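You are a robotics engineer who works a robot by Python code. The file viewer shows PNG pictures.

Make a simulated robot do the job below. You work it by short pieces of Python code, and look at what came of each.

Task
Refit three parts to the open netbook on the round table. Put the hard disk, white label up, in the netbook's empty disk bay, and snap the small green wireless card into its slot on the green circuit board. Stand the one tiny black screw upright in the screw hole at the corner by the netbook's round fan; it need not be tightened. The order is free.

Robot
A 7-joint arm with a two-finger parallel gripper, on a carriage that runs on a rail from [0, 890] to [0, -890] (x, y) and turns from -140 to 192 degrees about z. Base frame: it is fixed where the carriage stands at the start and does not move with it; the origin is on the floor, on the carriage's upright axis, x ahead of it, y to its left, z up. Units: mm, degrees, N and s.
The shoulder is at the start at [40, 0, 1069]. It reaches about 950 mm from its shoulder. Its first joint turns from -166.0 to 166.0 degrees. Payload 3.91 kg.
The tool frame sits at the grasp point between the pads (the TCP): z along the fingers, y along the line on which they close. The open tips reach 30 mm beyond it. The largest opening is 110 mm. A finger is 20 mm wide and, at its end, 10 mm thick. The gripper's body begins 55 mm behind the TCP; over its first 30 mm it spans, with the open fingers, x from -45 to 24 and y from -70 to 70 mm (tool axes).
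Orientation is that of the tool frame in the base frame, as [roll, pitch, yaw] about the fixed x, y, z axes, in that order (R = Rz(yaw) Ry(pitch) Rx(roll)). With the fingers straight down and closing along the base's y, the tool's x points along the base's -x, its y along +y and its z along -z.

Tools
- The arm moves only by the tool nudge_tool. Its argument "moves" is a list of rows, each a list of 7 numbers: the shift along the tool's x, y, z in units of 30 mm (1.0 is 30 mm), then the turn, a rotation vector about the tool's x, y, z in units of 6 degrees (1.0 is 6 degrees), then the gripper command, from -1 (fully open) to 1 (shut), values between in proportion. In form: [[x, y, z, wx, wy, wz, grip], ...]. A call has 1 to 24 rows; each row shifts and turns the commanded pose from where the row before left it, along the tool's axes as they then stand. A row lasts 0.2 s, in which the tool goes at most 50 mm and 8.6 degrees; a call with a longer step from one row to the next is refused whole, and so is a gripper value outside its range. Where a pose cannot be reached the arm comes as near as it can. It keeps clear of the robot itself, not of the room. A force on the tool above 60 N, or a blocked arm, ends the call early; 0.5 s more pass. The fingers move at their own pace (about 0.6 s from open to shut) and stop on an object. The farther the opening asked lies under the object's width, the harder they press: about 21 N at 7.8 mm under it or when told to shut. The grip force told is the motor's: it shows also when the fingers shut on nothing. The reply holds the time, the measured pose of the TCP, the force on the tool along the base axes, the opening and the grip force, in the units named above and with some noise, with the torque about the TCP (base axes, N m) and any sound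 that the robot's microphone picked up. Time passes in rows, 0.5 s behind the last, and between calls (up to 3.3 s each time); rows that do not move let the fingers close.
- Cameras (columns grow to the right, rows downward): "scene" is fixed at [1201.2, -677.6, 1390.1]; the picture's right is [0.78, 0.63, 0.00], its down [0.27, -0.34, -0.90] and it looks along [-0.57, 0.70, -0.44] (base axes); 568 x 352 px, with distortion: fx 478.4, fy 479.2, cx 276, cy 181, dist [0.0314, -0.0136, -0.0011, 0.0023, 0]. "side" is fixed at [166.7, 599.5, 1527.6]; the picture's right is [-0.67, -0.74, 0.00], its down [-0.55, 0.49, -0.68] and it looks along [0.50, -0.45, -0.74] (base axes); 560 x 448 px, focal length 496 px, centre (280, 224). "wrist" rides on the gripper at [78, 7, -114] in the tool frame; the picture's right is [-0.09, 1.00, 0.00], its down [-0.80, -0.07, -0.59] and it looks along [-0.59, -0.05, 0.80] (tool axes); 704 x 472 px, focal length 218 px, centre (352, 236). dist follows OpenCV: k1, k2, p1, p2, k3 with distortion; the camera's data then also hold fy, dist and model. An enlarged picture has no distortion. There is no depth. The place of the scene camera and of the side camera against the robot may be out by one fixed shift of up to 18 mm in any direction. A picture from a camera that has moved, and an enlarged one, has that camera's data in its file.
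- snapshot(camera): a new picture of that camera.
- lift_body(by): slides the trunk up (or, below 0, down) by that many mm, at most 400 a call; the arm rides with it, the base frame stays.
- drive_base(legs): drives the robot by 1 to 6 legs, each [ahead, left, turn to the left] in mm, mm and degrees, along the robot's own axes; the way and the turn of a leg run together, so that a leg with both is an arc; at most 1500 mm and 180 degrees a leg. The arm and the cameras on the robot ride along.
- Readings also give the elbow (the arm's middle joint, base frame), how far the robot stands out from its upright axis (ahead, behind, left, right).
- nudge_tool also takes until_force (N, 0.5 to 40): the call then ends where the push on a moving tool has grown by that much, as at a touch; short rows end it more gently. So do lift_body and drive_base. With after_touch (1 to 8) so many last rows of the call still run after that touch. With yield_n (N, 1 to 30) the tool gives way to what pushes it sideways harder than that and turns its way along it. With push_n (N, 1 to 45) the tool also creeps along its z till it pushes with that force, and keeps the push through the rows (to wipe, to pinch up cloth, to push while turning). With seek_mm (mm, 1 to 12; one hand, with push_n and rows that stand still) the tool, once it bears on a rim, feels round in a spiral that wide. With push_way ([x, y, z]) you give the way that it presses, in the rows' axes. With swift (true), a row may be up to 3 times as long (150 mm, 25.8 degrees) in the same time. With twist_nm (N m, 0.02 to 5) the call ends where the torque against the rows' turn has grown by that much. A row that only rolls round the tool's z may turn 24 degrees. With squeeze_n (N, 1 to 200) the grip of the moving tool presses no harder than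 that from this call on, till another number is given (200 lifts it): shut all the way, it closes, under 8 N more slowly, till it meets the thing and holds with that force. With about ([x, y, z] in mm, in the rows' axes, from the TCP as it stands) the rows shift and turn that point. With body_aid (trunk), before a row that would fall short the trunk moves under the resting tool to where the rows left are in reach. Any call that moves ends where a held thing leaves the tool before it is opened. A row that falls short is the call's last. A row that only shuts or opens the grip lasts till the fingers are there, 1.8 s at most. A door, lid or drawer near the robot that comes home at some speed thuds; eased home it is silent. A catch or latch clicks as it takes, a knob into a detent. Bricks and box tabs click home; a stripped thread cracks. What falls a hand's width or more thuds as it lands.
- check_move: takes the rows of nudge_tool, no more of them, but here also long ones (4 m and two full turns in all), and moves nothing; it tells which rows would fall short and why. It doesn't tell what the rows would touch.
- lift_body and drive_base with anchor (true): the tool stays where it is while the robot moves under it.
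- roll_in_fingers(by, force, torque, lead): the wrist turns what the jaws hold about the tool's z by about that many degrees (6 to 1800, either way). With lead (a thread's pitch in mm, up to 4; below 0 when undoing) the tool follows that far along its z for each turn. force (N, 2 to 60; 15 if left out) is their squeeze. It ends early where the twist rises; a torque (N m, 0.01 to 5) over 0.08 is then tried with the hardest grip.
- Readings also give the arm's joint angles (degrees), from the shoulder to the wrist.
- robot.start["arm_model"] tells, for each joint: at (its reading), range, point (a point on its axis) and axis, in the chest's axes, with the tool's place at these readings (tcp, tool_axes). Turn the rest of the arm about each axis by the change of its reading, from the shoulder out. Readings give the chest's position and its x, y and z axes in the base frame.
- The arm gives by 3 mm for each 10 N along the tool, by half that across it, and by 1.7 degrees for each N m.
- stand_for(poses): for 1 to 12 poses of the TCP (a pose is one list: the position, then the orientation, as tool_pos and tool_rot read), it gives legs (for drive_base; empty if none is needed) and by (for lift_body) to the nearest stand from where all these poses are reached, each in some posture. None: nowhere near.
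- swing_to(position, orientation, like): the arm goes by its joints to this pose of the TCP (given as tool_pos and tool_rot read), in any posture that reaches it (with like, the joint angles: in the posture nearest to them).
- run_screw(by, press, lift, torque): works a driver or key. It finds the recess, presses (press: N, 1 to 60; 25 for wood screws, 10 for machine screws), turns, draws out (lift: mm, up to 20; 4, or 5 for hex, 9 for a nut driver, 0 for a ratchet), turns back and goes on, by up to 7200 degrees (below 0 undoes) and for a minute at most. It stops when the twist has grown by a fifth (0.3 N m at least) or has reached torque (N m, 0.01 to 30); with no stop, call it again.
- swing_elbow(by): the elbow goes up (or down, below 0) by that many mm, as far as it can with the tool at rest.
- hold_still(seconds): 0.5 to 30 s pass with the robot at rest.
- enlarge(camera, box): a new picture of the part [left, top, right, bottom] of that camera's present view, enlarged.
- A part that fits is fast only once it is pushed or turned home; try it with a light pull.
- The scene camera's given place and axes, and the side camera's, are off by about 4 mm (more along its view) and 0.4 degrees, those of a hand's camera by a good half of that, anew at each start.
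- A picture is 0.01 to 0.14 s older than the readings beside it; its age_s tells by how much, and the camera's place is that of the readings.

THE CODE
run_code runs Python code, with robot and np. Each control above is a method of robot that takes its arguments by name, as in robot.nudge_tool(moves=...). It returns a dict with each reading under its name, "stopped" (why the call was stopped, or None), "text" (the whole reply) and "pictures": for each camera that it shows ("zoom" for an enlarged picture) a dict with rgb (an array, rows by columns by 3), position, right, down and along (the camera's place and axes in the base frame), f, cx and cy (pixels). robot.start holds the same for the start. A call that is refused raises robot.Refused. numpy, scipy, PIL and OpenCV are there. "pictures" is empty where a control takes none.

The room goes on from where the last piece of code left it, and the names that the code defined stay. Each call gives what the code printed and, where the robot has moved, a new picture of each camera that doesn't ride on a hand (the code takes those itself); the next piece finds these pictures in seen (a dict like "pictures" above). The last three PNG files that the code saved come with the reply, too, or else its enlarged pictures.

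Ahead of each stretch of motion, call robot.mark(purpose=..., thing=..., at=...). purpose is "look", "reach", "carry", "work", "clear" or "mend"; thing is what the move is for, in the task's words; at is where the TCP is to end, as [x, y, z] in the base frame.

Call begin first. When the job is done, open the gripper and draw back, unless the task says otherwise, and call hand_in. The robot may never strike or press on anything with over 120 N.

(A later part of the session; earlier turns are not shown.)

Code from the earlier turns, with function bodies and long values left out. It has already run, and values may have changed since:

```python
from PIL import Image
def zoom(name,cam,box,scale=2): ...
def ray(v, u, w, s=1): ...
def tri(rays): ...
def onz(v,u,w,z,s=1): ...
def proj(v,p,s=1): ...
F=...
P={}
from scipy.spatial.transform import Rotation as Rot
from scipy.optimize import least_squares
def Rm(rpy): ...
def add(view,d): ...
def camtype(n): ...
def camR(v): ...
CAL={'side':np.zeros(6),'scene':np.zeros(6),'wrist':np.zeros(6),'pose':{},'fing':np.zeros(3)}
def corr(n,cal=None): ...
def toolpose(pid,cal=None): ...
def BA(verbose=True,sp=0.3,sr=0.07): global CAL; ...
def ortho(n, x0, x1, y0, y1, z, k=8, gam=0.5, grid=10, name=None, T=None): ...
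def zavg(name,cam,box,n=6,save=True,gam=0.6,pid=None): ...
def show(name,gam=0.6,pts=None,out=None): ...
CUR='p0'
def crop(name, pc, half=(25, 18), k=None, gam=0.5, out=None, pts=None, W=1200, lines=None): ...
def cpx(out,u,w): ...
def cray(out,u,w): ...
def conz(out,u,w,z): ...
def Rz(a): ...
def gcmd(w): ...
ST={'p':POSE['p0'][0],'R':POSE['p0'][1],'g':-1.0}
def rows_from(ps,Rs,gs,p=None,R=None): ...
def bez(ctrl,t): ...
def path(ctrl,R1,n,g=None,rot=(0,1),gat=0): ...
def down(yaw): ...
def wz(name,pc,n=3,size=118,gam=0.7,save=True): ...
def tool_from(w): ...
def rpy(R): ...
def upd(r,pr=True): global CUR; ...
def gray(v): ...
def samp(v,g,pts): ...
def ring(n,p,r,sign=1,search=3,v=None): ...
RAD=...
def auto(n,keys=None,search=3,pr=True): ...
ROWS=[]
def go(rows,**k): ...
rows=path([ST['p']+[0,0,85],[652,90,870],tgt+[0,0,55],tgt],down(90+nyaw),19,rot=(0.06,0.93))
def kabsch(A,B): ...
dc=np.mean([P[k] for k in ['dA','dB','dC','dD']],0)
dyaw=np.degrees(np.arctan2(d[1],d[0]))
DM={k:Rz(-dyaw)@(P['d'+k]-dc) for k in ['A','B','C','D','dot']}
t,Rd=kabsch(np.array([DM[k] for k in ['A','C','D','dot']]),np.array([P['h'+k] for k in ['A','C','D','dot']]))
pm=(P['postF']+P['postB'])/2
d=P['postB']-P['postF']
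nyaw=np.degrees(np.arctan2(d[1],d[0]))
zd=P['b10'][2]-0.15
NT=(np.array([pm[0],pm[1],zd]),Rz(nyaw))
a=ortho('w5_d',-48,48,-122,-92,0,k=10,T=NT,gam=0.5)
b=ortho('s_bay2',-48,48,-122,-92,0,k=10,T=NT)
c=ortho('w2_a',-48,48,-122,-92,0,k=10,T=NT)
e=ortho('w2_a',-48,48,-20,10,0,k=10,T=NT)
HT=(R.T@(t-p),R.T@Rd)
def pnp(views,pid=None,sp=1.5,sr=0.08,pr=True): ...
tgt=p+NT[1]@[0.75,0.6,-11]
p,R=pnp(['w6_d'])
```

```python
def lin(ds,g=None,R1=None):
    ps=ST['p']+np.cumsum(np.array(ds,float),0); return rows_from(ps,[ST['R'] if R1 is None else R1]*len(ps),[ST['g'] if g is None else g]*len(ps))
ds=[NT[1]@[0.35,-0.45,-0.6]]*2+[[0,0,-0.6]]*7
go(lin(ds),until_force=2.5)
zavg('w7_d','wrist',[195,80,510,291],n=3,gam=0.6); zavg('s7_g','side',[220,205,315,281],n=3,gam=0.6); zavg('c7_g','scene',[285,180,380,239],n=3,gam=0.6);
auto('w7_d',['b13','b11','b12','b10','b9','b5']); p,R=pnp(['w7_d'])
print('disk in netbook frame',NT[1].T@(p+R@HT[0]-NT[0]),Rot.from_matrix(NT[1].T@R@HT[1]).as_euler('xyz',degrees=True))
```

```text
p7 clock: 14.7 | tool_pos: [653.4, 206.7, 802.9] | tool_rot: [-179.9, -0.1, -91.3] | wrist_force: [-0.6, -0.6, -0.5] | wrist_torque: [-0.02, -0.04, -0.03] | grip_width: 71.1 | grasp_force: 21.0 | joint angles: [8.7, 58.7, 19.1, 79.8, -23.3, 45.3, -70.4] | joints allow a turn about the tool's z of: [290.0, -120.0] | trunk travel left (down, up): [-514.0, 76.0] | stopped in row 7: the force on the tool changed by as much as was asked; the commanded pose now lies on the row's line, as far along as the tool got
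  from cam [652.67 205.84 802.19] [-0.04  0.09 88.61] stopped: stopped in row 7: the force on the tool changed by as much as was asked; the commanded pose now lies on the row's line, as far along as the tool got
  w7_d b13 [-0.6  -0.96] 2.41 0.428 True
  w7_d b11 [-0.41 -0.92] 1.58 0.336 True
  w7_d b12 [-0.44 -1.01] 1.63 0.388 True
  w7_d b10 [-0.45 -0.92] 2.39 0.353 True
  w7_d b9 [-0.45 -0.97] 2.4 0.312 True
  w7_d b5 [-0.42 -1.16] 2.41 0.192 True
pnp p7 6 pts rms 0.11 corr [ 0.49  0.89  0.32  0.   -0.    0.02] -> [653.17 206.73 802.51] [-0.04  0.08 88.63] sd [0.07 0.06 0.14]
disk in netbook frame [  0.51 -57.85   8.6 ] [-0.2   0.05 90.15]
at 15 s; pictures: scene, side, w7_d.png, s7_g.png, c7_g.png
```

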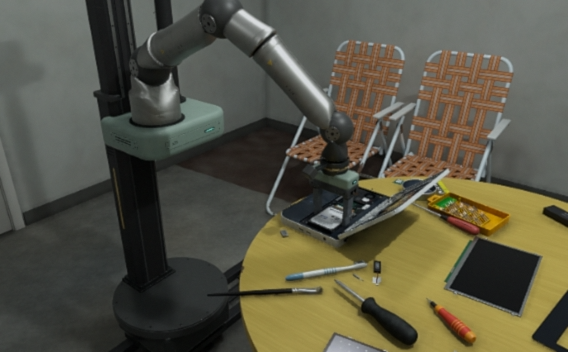

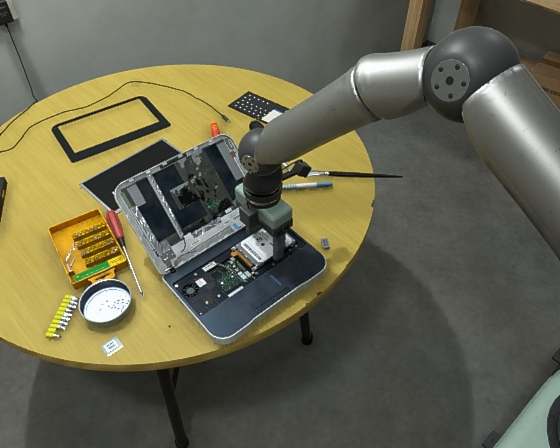

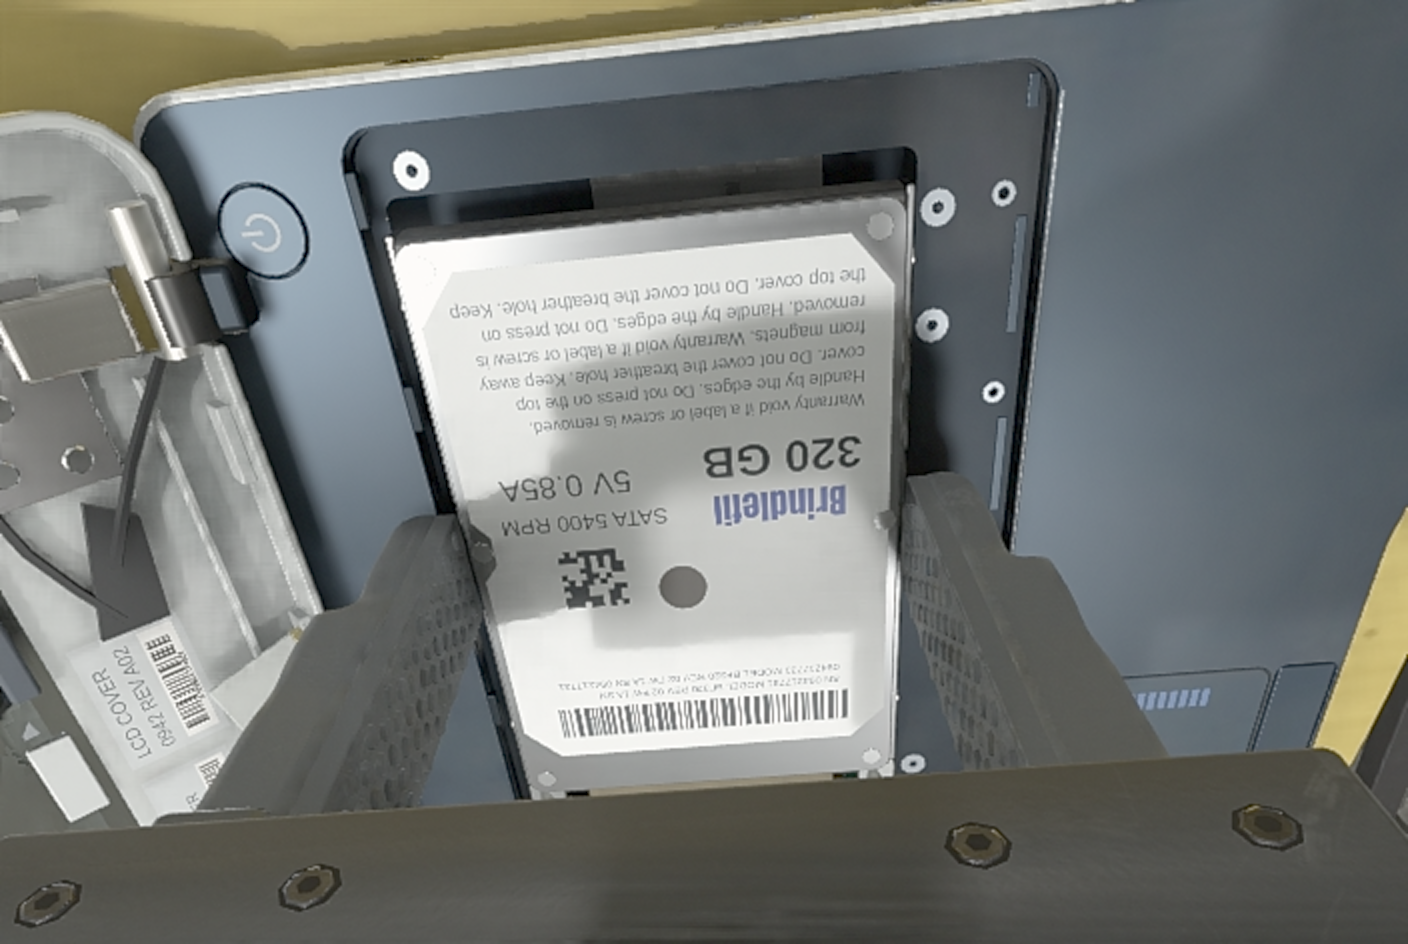

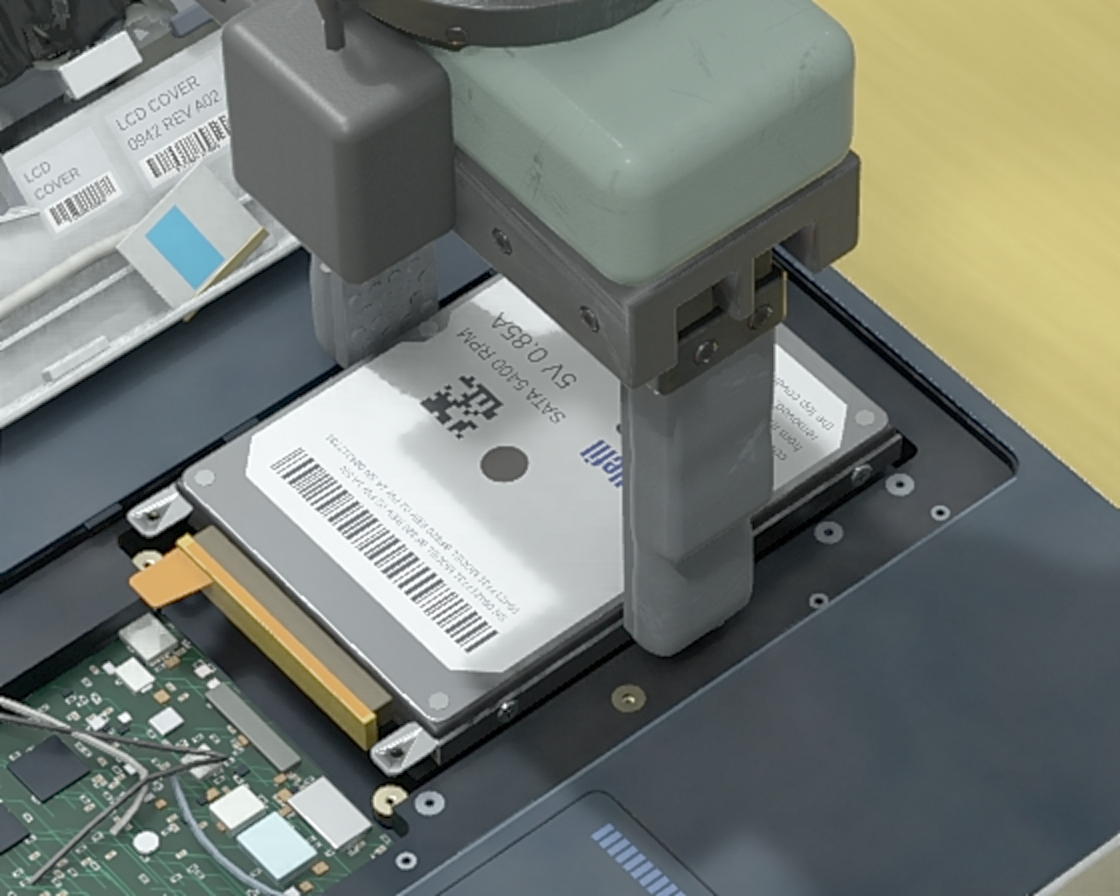

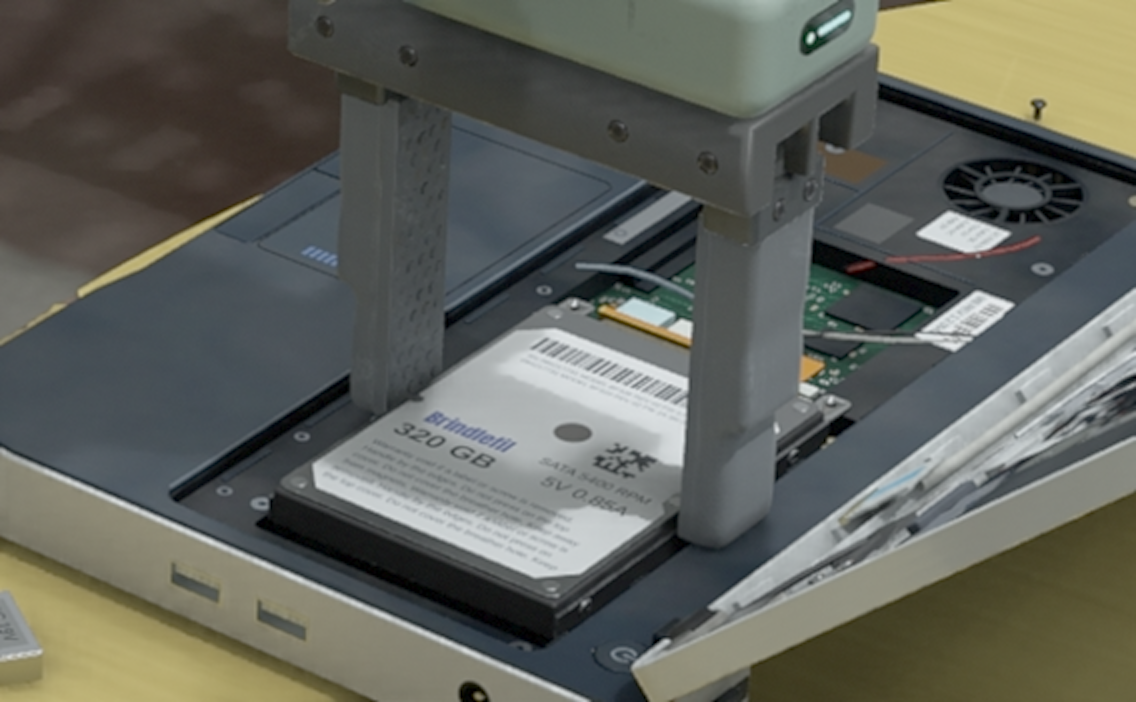

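```python
robot.mark(purpose='clear',thing='hard disk',at=[653,207,803])
go([[0,0,0,0,0,0,gcmd(77)]])
zavg('w8_d','wrist',[195,80,510,291],n=3,gam=0.6); zavg('s8_g','side',[220,205,315,281],n=3,gam=0.6); zavg('c8_g','scene',[285,180,380,239],n=3,gam=0.6);
auto('w8_d',['b13','b11','b12','b10','b9','b5']); p,R=pnp(['w8_d'])
```

```text
p8 clock: 15.9 | tool_pos: [653.4, 206.9, 803.0] | tool_rot: [-179.9, -0.1, -91.3] | wrist_force: [-0.5, -0.4, 0.4] | mean force: [-0.12, 0.28, -0.2] | wrist_torque: [0.01, -0.03, 0.01] | grip_width: 77.3 | grasp_force: 0.0 | joint angles: [8.7, 58.7, 19.1, 79.8, -23.3, 45.3, -70.4] | joints allow a turn about the tool's z of: [290.0, -120.0] | trunk travel left (down, up): [-514.0, 76.0]
  from cam [652.77 206.12 802.28] [-0.04  0.09 88.62] stopped: None
  w8_d b13 [-0.5  -0.87] 2.4 0.428 True
  w8_d b11 [-0.29 -0.86] 1.58 0.335 True
  w8_d b12 [-0.35 -0.94] 1.63 0.381 True
  w8_d b10 [-0.34 -0.85] 2.38 0.331 True
  w8_d b9 [-0.34 -0.9 ] 2.39 0.197 True
  w8_d b5 [-0.37 -1.01] 2.42 0.224 True
pnp p8 6 pts rms 0.13 corr [ 0.39  0.82  0.29 -0.02 -0.01  0.  ] -> [653.16 206.95 802.57] [-0.04  0.11 88.62] sd [0.07 0.06 0.14]
at 16 s; pictures: scene, side, w8_d.png, s8_g.png, c8_g.png
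```

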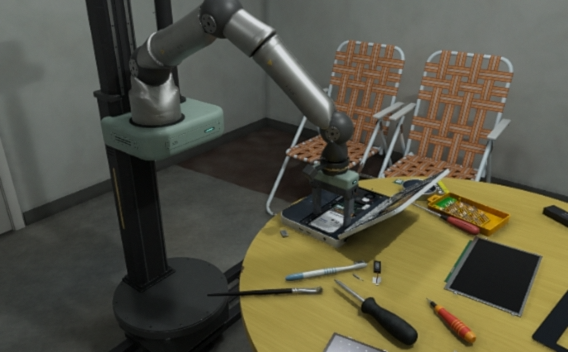

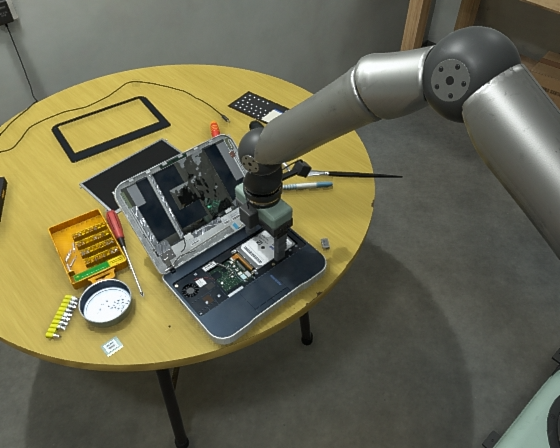

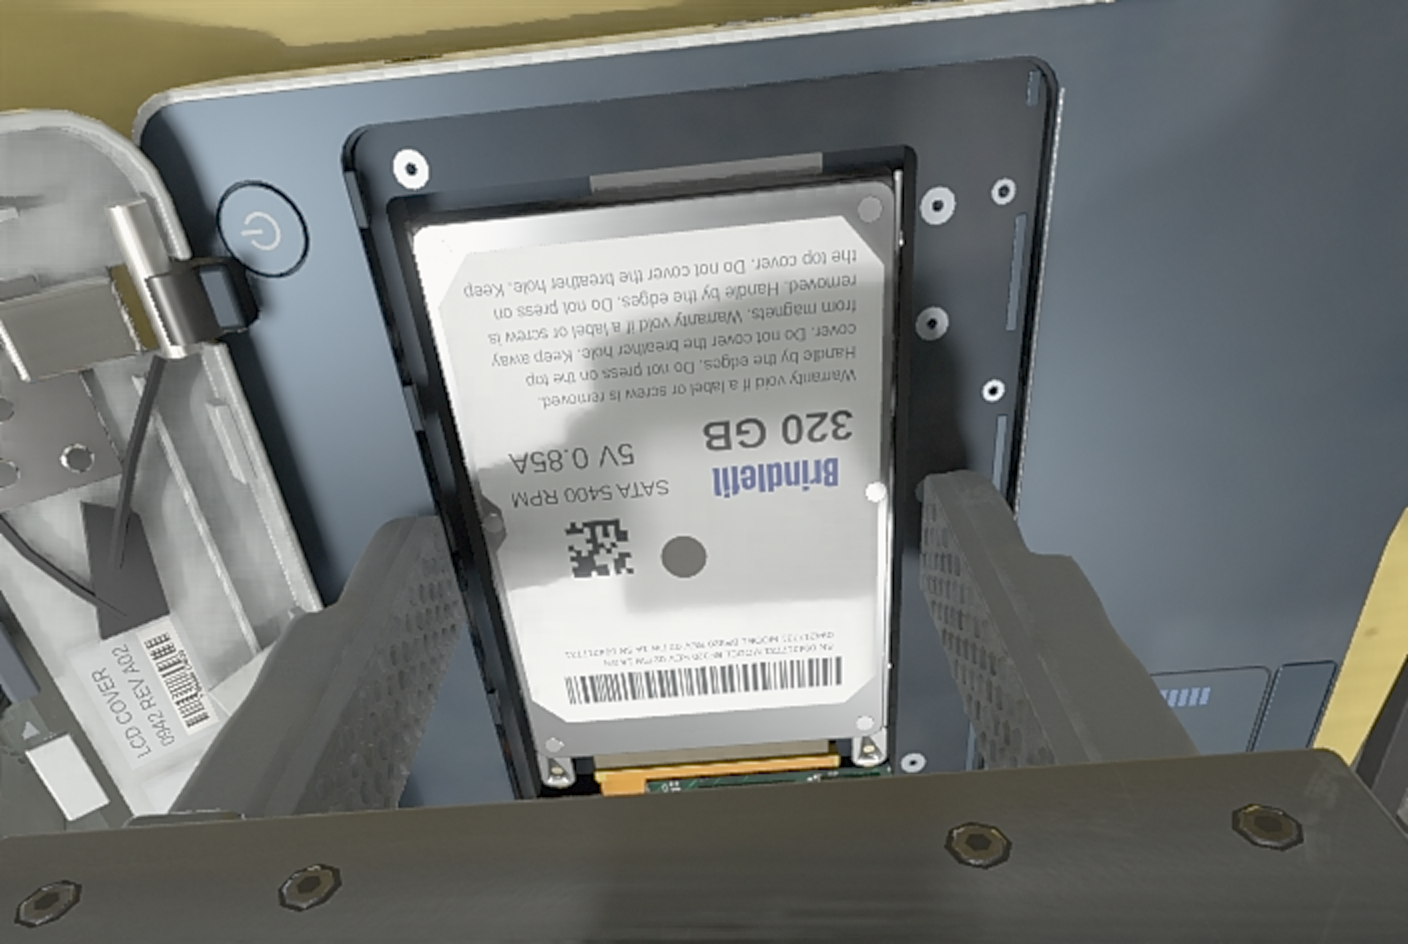

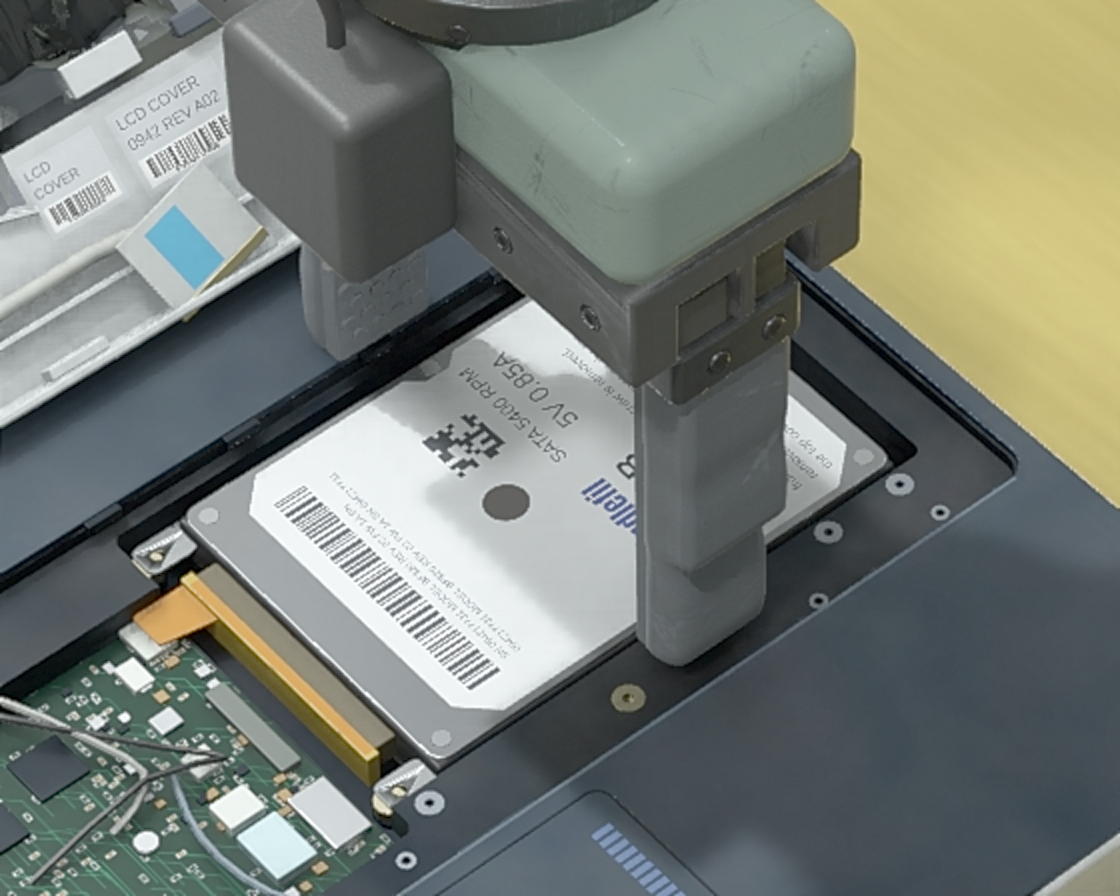

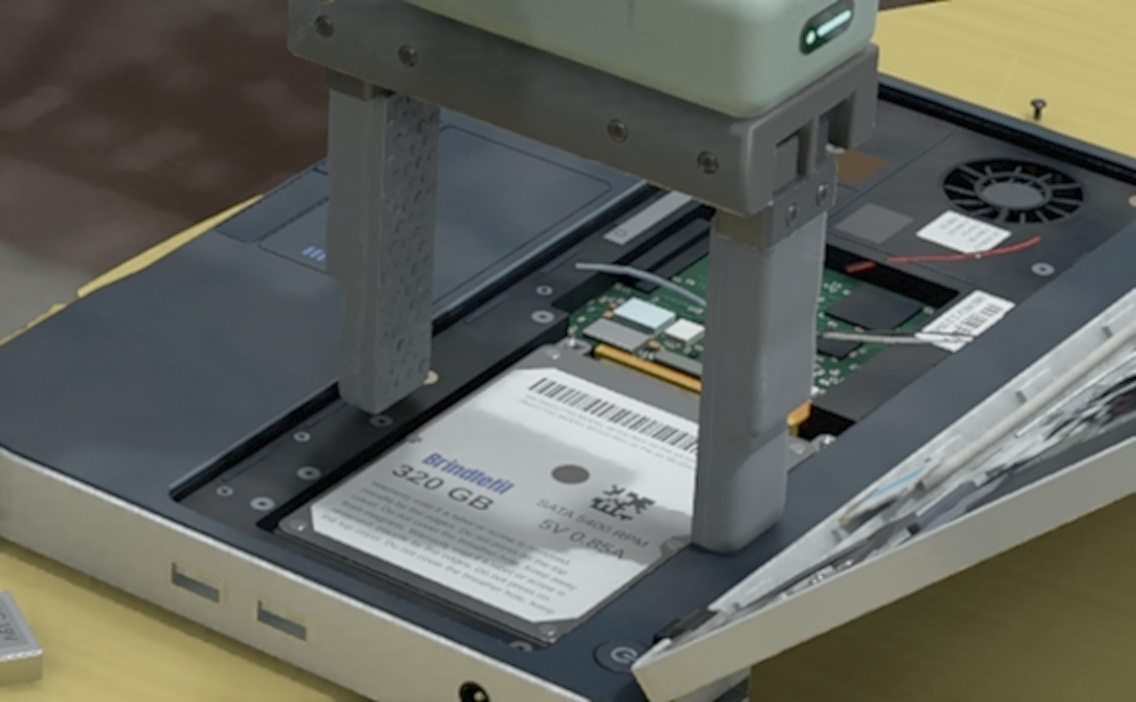

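```python
def T3(obs):
    p,e=tri([ray(corr(n),u,w,2) for n,u,w in obs]); return p,round(float(max(np.linalg.norm(a) for a in e)),2)
def nb(p): return NT[1].T@(np.array(p)-NT[0])
q=[T3([('w8_d',554,745),('s8_g',209.5,515.5)]),T3([('w8_d',870,209),('s8_g',864,457),('c8_g',298,525)]),T3([('w8_d',865,723),('s8_g',440.5,737),('c8_g',553,355)]),T3([('w8_d',684,556),('s8_g',506.5,502),('c8_g',569,475)])]
for a,e in q: print(nb(a),e)
assert all(nb(a)[2]<0.3 for a,e in q)
robot.mark(purpose='reach',thing='wireless card',at=[671,541,779])
rows=path([ST['p']+[0,0,50],[655,260,850],[660,345,850]],down(0),17,g=gcmd(42),rot=(0.05,1),gat=0.2)
print(np.abs(np.array(rows)).max(0))
go(rows)
zavg('w9_a','wrist',[195,60,510,271],n=3,gam=0.6); wz('w9_s',[630,310,762],gam=0.5); wz('w9_h',P['hole'],gam=0.5)
auto('w9_a',[k for k in RAD if not k.startswith('post')]); p,R=pnp(['w9_a'])
```

```text
[ 31.21 -12.03  -0.9 ] 0.09
[ -30.31 -104.27   -1.16] 0.06
[-30.53 -12.31  -1.1 ] 0.29
[  1.13 -51.98  -1.06] 0.18
[0.41 0.37 0.29 0.   0.   1.37 0.4 ]
p9 clock: 19.8 | tool_pos: [659.6, 344.1, 851.6] | tool_rot: [179.6, -0.1, -180.0] | wrist_force: [-0.1, -0.2, -0.5] | wrist_torque: [-0.03, 0.02, -0.03] | grip_width: 42.5 | grasp_force: 0.1 | joint angles: [-15.2, 56.1, 0.2, 72.3, 0.4, 51.6, 15.0] | joints allow a turn about the tool's z of: [180.0, -220.0] | trunk travel left (down, up): [-514.0, 76.0]
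  from cam [660.5  344.48 850.13] [ 0.31  0.1  -0.01] stopped: None
  w9_a hole [ 0.38 -0.47] 2.81 0.009 False
  w9_a b1 [ 0.48 -0.48] 2.49 0.228 True
  w9_a b2 [ 0.54 -0.49] 2.37 0.192 True
  w9_a b3 [ 0.54 -0.47] 2.4 0.211 True
  w9_a b5 [ 0.65 -0.43] 2.4 0.23 True
  w9_a b4 [ 0.57 -0.54] 1.61 0.283 True
  w9_a b6 [ 0.62 -0.39] 1.6 0.266 True
pnp p9 6 pts rms 0.11 corr [-0.61  0.45  0.22  0.01  0.   -0.02] -> [659.89 344.94 850.35] [ 0.32  0.1  -0.03] sd [0.12 0.13 0.18]
at 20 s; pictures: scene, side, w9_a.png, w9_s.png, w9_h.png
```

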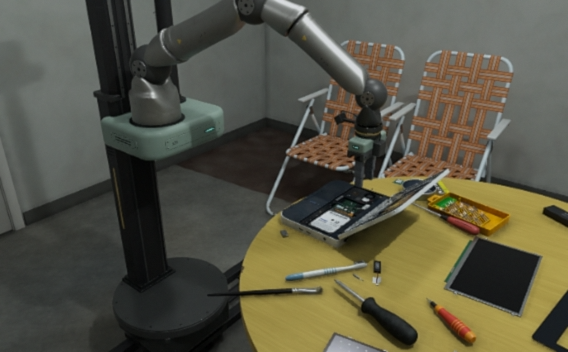

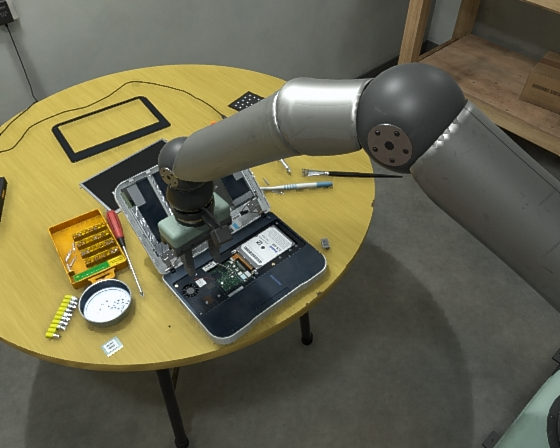

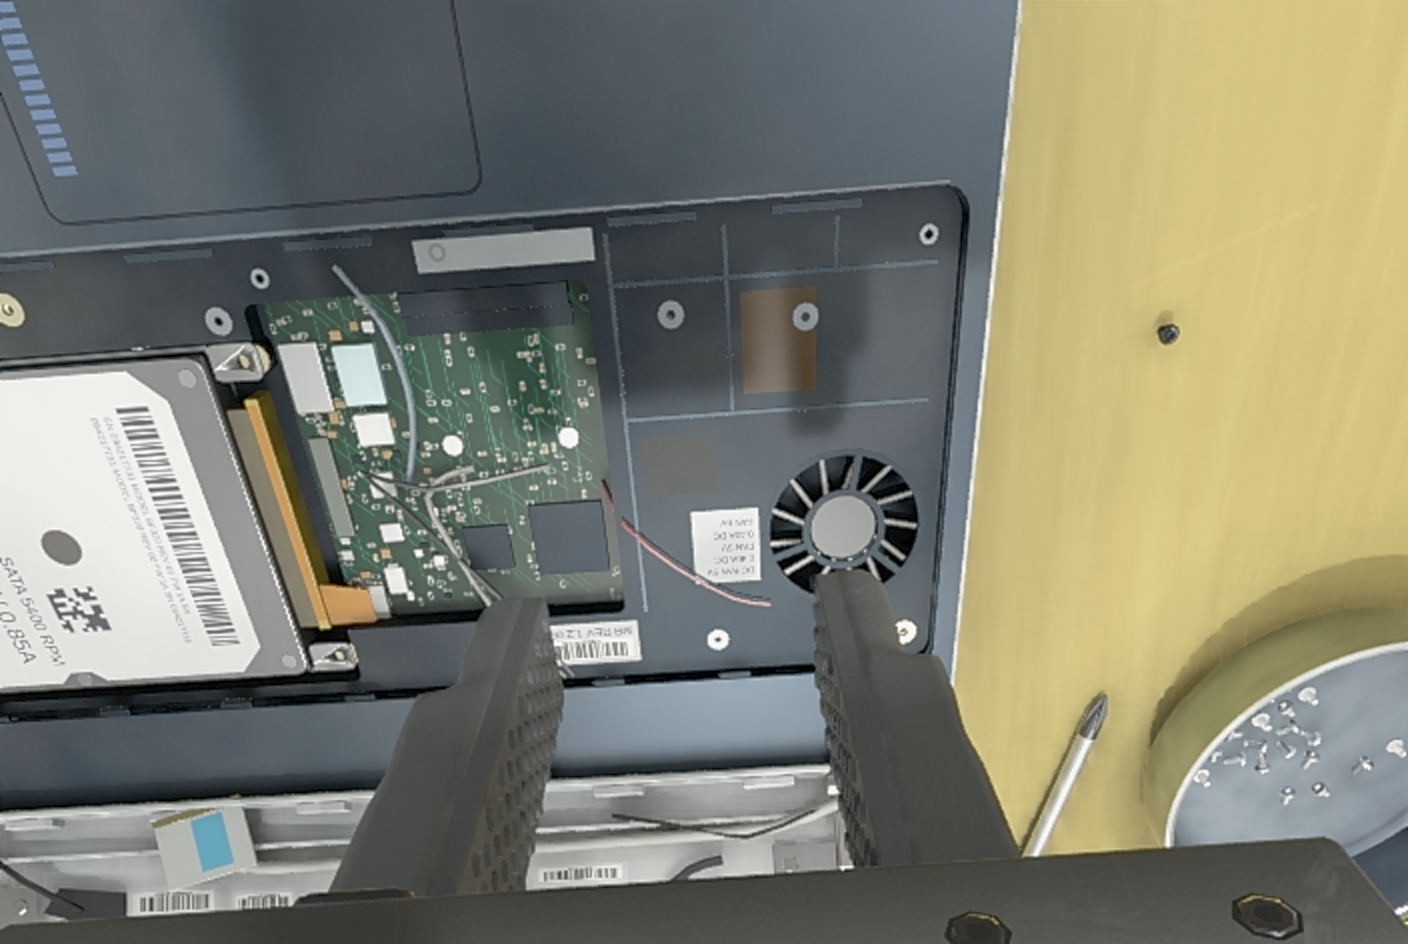

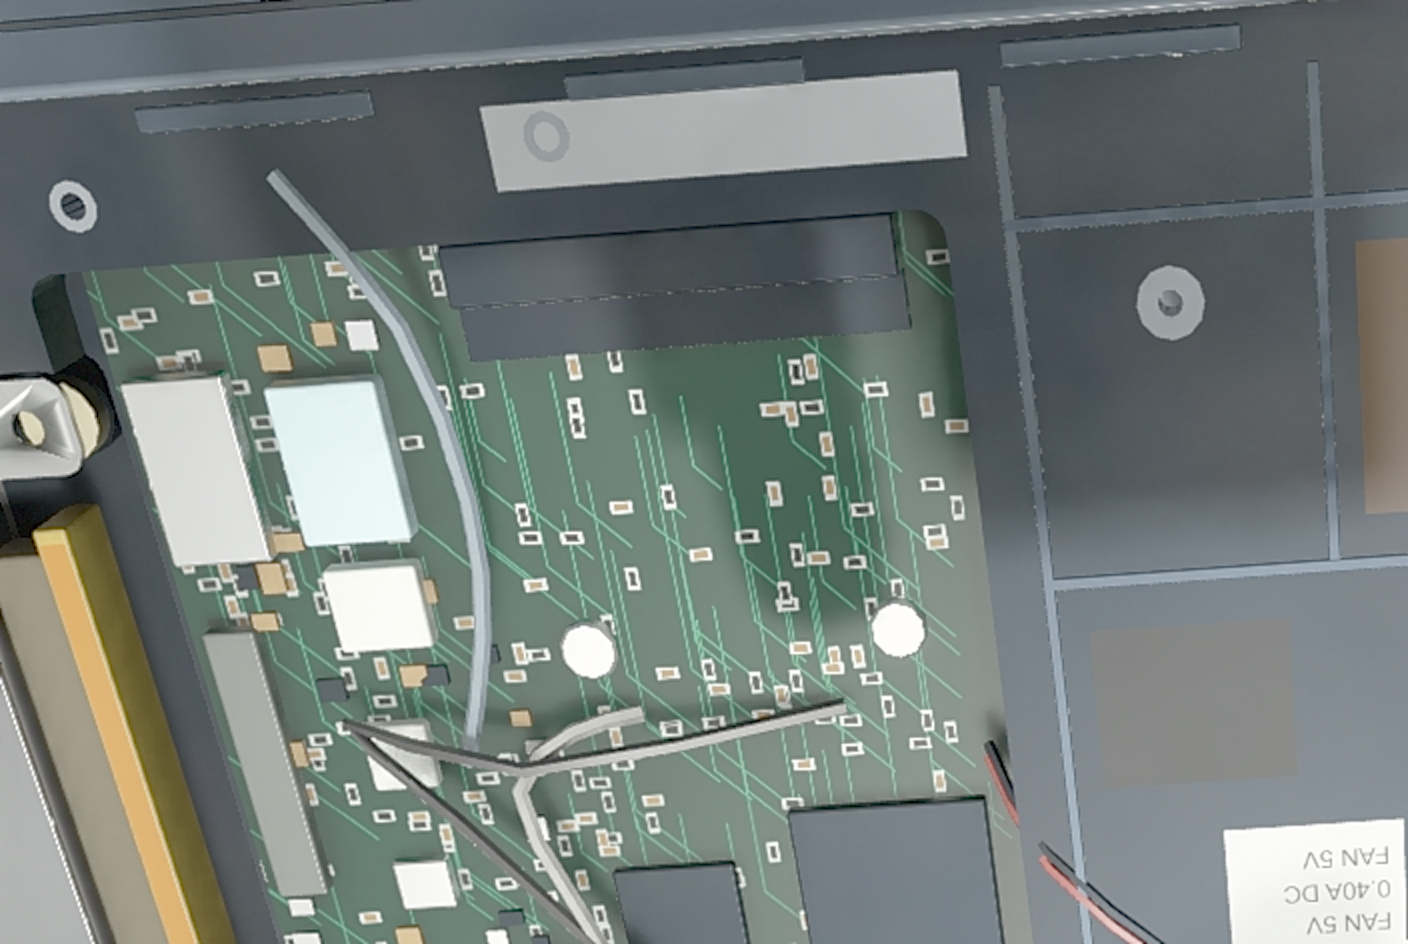

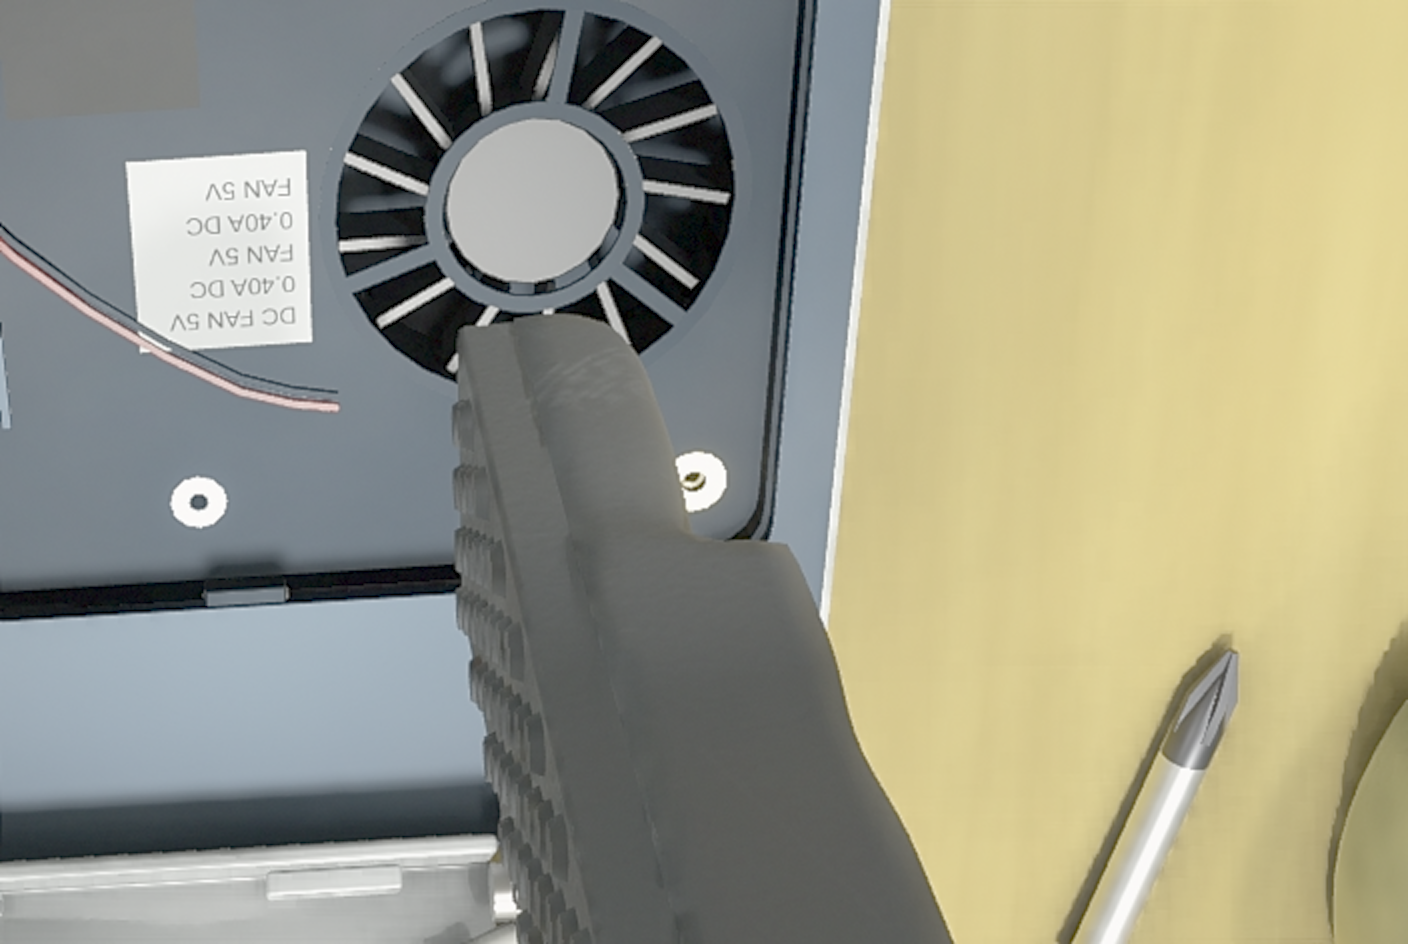

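```python
auto('w9_s',['b3','b6']);auto('w9_h',['b1'])
add('w9_s',dict(st1=(898.5,630.5),st2=(588,652),lg1=(912,328),lg2=(472,362),bk1=(898,274)))
for k,o in dict(lg1=[cpx('k1',630,256),cpx('k2',445,738)],lg2=[cpx('k1',318,467),cpx('k2',952,390)],bk1=[cpx('k1',582,190),cpx('k2',487,748)]).items():
    for n,u,w in o: add(n,{k:(u,w)})
add('w9_h',dict(hole=(696.5,481.5)))
add('w9_a',dict(screwhead=(1169.5,334.5)))
wz('w9_sc',P['screwhead'],gam=0.6,save=False)
BA(False,sp=0.9)
def mkNT():
    global NT,nyaw
    pm=(P['postF']+P['postB'])/2; d=P['postB']-P['postF']; nyaw=np.degrees(np.arctan2(d[1],d[0])); NT=(np.array([pm[0],pm[1],P['b10'][2]-0.15]),Rz(nyaw)); print('NT',NT[0],nyaw)
mkNT()
for k in ['st1','st2','lg1','lg2','bk1','hole','screwhead','screwtip','card1','card2','card3','card4']: print(k,P[k],nb(P[k]))
a=ortho('w9_s',-48,5,20,75,nb(P['st1'])[2],k=12,T=NT,gam=0.5,grid=5); b=ortho('w9_s',-48,5,20,75,0,k=12,T=NT,gam=0.5,grid=5)
Image.fromarray(np.hstack([a,b])).save('o1.png')
crop('w9_h',P['hole'],(50,40),gam=0.7,out='k4',W=800);
upd(robot.drive_base(legs=[[0,150,0]]))
cc=np.mean([P['card%d'%i] for i in (1,2,3,4)],0); print(cc)
wz('w10_c',cc,gam=0.9); wz('w10_sc',P['screwhead'],save=False); wz('w10_h',P['hole'],save=False); zavg('w10_a','wrist',[0,60,315,271],n=3,save=False);
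```

```text
w9_s b3 [0.02 0.01] 2.34 0.318 True
  w9_s b6 [-0.03 -0.02] 1.57 0.401 True
  w9_h b1 [ 0.02 -0.05] 2.38 0.438 True
cost 68.60250399877967 574
{'side': array([-2.46, 10.65, -1.65, -0.07,  0.03,  0.07]), 'scene': array([-1.82,  3.76, 15.74, -0.41, -0.22,  0.21]), 'wrist': array([2.75, 1.75, 0.34, 0.03, 0.02, 0.07]), 'fing': array([-0.35,  0.82,  0.01]), 'shift': array([-5.78,  6.59, -7.33]), 'pose': {'p0': array([ 0.  , -0.05, -0.55,  0.04,  0.05, -0.01]), 'p1': array([ 0.68, -0.2 ,  0.08, -0.01, -0.05, -0.01]), 'p2': array([-0.79, -0.36,  0.06, -0.04,  0.01,  0.02]), 'p3': array([-0.8 , -0.75, -0.07, -0.03, -0.02,  0.01]), 'p5': array([ 0.97,  0.48, -0.23, -0.01, -0.01,  0.03]), 'p6': array([-0.28, -0.02,  0.6 ,  0.  ,  0.  ,  0.01]), 'p7': array([ 0.46,  0.52,  0.16,  0.01, -0.  ,  0.  ]), 'p8': array([ 0.36,  0.45,  0.14, -0.  , -0.  , -0.  ]), 'p9': array([-0.52, -0.15, -0.11,  0.02,  0.  , -0.03])}}
resid w0_a postF [ 1.47 -2.06]
resid w0_fing tip [-2.16  4.12]
NT [654.1  262.74 767.31] -1.461140577308381
st1 [642.1  322.   761.74] [-13.51  58.93  -5.57]
st2 [641.54 297.99 761.84] [-13.46  34.91  -5.47]
lg1 [621.13 326.51 761.41] [-34.59  62.91  -5.9 ]
lg2 [620.52 294.49 761.6 ] [-34.39  30.88  -5.71]
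bk1 [617.11 326.53 764.5 ] [-38.61  62.82  -2.81]
hole [690.15 391.01 767.32] [ 32.76 129.14   0.01]
screwhead [635.43 444.84 753.01] [-23.31 181.56 -14.3 ]
screwtip [635.49 445.23 748.64] [-23.26 181.96 -18.67]
card1 [657.18 524.97 749.25] [ -3.61 262.22 -18.06]
card2 [657.14 554.9  749.46] [ -4.42 292.14 -17.85]
card3 [683.72 525.13 749.48] [ 22.92 263.05 -17.83]
card4 [683.74 555.13 749.56] [ 22.17 293.05 -17.75]
p10 clock: 21.6 | tool_pos: [660.5, 490.6, 851.2] | tool_rot: [179.5, -0.1, 179.9] | wrist_force: [-0.1, -1.2, -0.7] | wrist_torque: [-0.02, 0.01, 0.01] | grip_width: 42.5 | grasp_force: 0.1 | joint angles: [-15.2, 56.1, 0.2, 72.4, 0.3, 51.5, 14.9] | trunk travel left (down, up): [-514.0, 76.0]
  from cam [660.54 490.02 849.4 ] [ 0.42  0.12 -0.3 ] stopped: None
[670.45 540.03 749.44]
at 22 s; pictures: scene, side, o1.png, k4.png, w10_c.png
```

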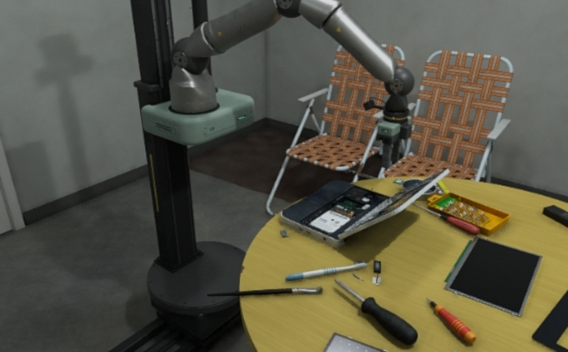

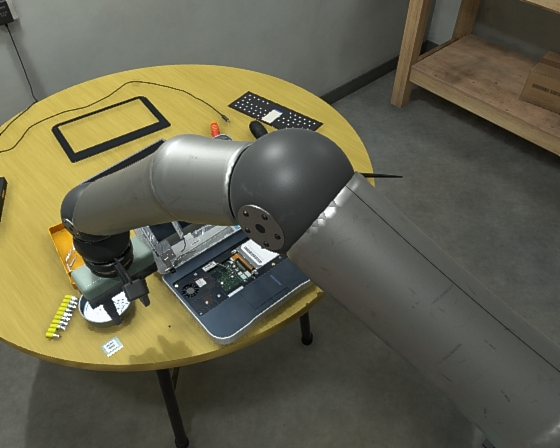

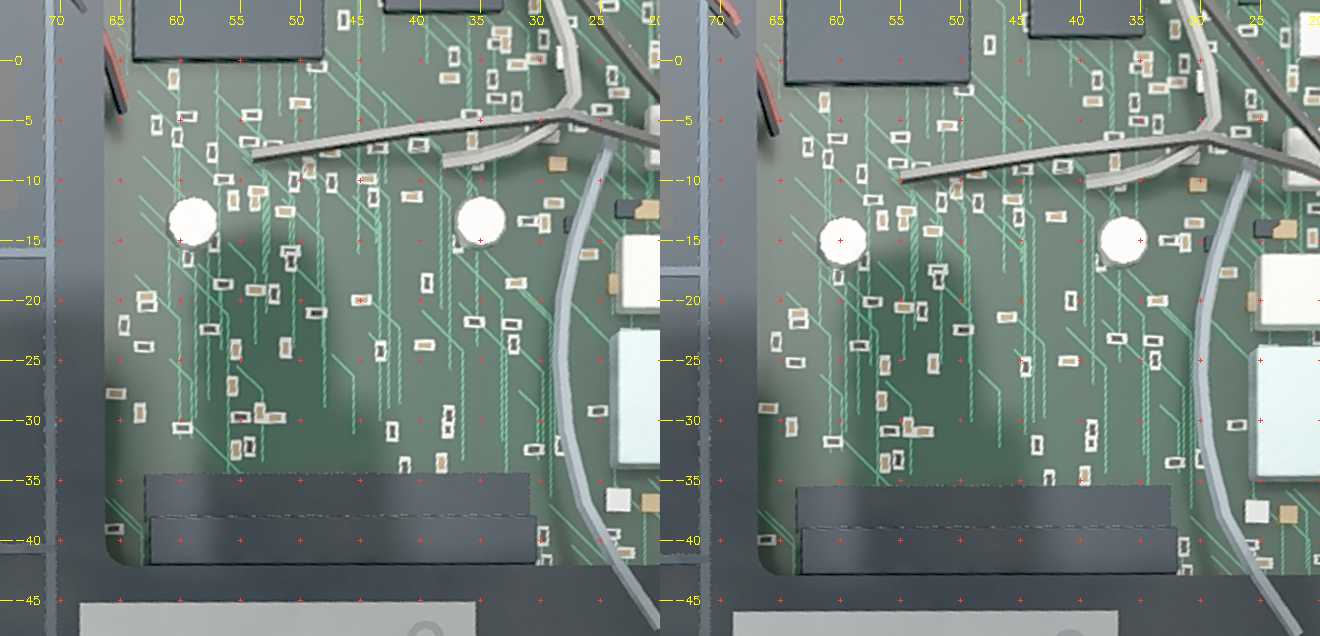

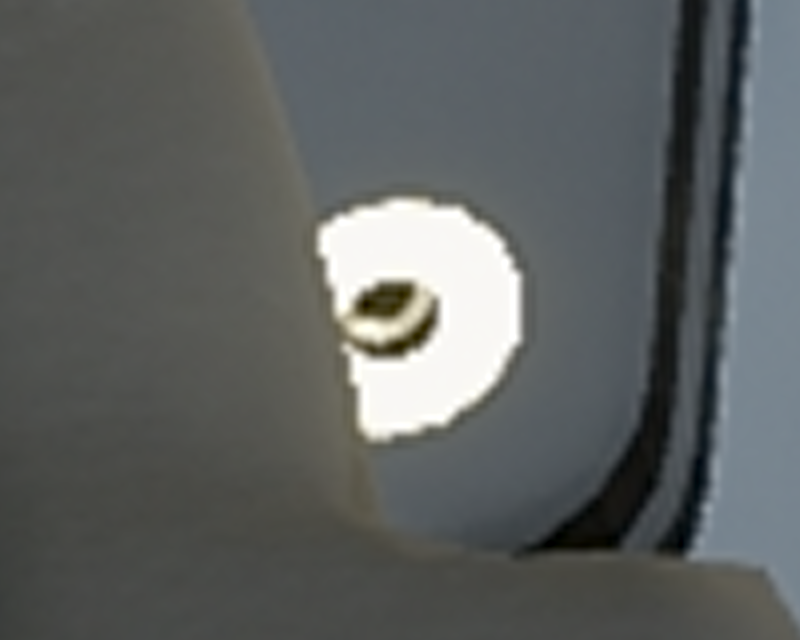

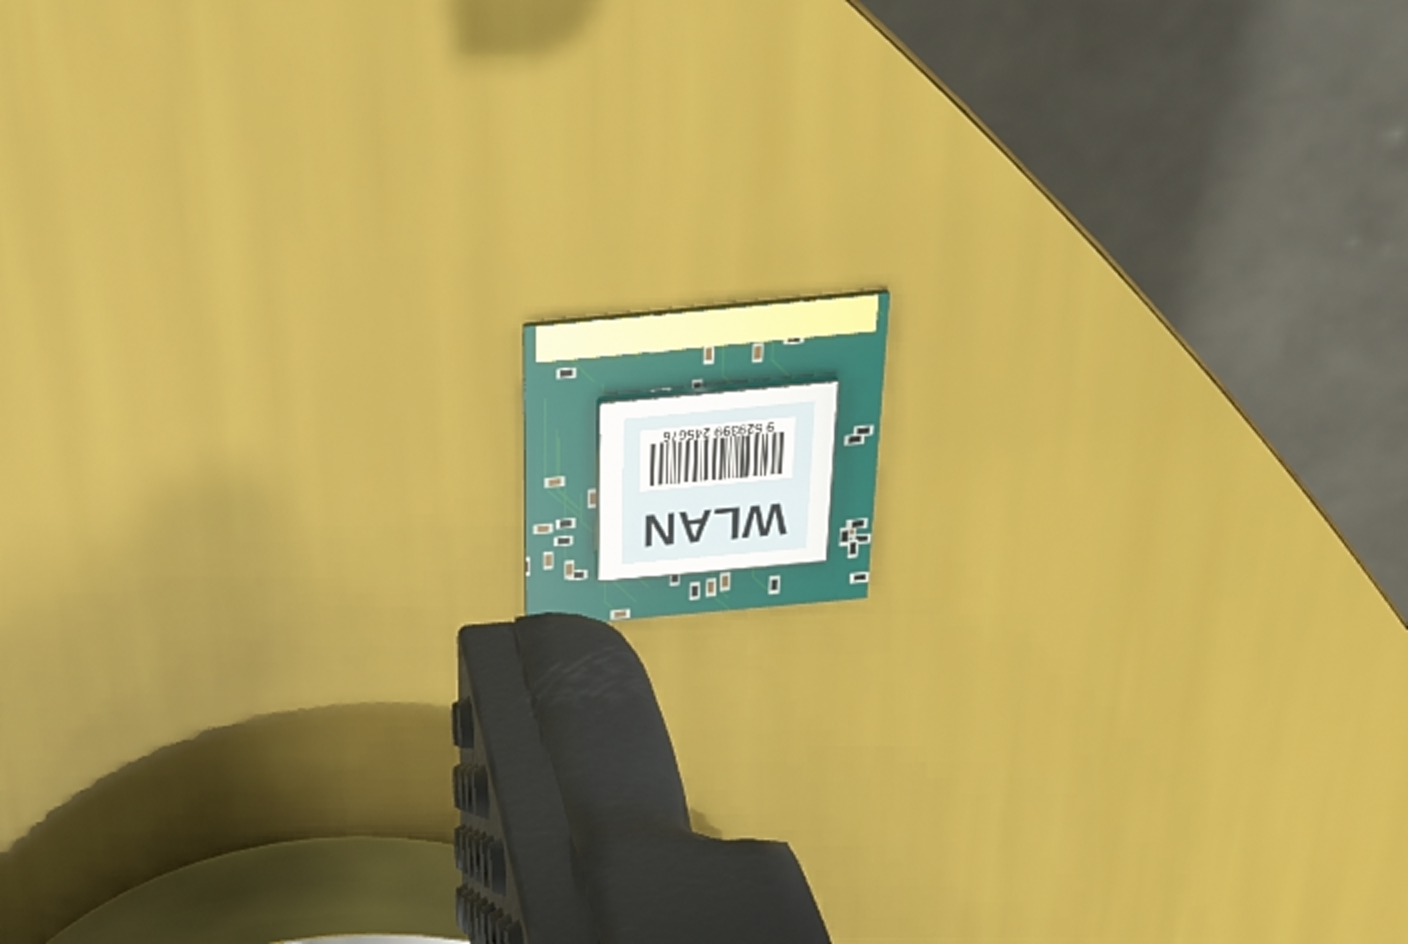

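```python
auto('w10_a',['hole','b1','b2','b3','b4']); auto('w10_h',['hole','b1']); auto('w10_sc',['b4'])
add('w10_c',dict(card1=(524,326),card2=(889.5,293),card4=(868,597),sh1=(600,404),sh2=(838,381),sh3=(599,580),sh4=(826.5,560)))
add('s_card',dict(sh1=(291.5,568),sh2=(164,651),sh3=(235,490.5),sh4=(108,574)))
add('w1_b',dict(sh1=(1159,427),sh2=(1260,420),sh3=(1120,496),sh4=(1219,489)))
BA(False,sp=0.9); mkNT()
for k in ['card1','card2','card3','card4','sh1','sh2','sh3','sh4']: print(k,P[k])
cc=np.mean([P['card%d'%i] for i in (1,2,3,4)],0); d=P['card2']+P['card4']-P['card1']-P['card3']; cyaw=np.degrees(np.arctan2(-d[0],d[1])); print(cc,cyaw)
ST['p'],ST['R']=toolpose(CUR); print(ST['p'],rpy(ST['R']))
tgt=np.array([cc[0],cc[1],785.5])
rows=path([[cc[0],cc[1],830],tgt],down(cyaw),7,g=gcmd(39))
print(robot.check_move(moves=rows)['text'])
crop('w10_sc',P['screwhead']-[0,0,2],(40,40),gam=0.55,out='k5',W=700); crop('w10_h',P['hole'],(60,50),gam=0.7,out='k4',W=800);crop('w9_sc',P['screwhead']-[0,0,2],(40,40),gam=0.55,out='k6',W=700);
```

```text
w10_a hole [-0.6  -0.07] 2.92 0.237 True
  w10_a b1 [-0.67  0.25] 2.45 0.172 True
  w10_a b2 [-0.43  0.3 ] 2.36 0.189 True
  w10_a b3 [-0.46  0.4 ] 2.37 0.219 True
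  w10_a b4 [-0.31  0.26] 1.58 0.221 True
  w10_h hole [-0.57 -0.07] 2.76 0.478 True
  w10_h b1 [-0.64  0.24] 2.36 0.343 True
cost 79.98026188534615 624
{'side': array([-2.65, 10.97, -1.19, -0.05,  0.05,  0.08]), 'scene': array([-1.88,  3.97, 16.13, -0.4 , -0.22,  0.21]), 'wrist': array([2.78, 1.78, 0.34, 0.03, 0.01, 0.06]), 'fing': array([-0.35,  0.82,  0.01]), 'shift': array([-5.8 ,  6.72, -7.69]), 'pose': {'p0': array([ 0.01, -0.01, -0.7 ,  0.06,  0.04, -0.01]), 'p1': array([ 0.71, -0.18,  0.01, -0.  , -0.05, -0.02]), 'p10': array([ 0.09,  0.25,  0.56, -0.04,  0.02,  0.07]), 'p2': array([-0.82, -0.4 ,  0.02, -0.03,  0.  ,  0.01]), 'p3': array([-0.82, -0.79, -0.1 , -0.03, -0.02, -0.  ]), 'p5': array([ 0.94,  0.45, -0.29, -0.01, -0.01,  0.03]), 'p6': array([-0.31, -0.06,  0.56,  0.  ,  0.  ,  0.01]), 'p7': array([ 0.43,  0.48,  0.12,  0.01, -0.  ,  0.  ]), 'p8': array([ 0.33,  0.41,  0.09, -0.  , -0.  , -0.01]), 'p9': array([-0.52, -0.25, -0.21,  0.02,  0.  , -0.04])}}
resid s_card sh1 [ 0.26 -2.65]
resid w0_a postF [ 1.46 -2.05]
resid w0_fing tip [-2.18  4.17]
NT [654.07 262.66 767.29] -1.4732262151675846
card1 [657.11 524.81 749.26]
card2 [657.13 554.74 749.48]
card3 [683.67 524.92 749.51]
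card4 [683.72 554.87 749.61]
sh1 [663.29 530.92 751.69]
sh2 [663.55 550.54 751.19]
sh3 [678.72 530.88 752.15]
sh4 [679.15 550.51 751.45]
[670.41 539.83 749.46] -0.05754489503972893
[660.63 490.27 849.96] [ 0.38  0.13 -0.23]
every row is in reach
at 22 s; pictures: scene, side, k5.png, k4.png, k6.png
```

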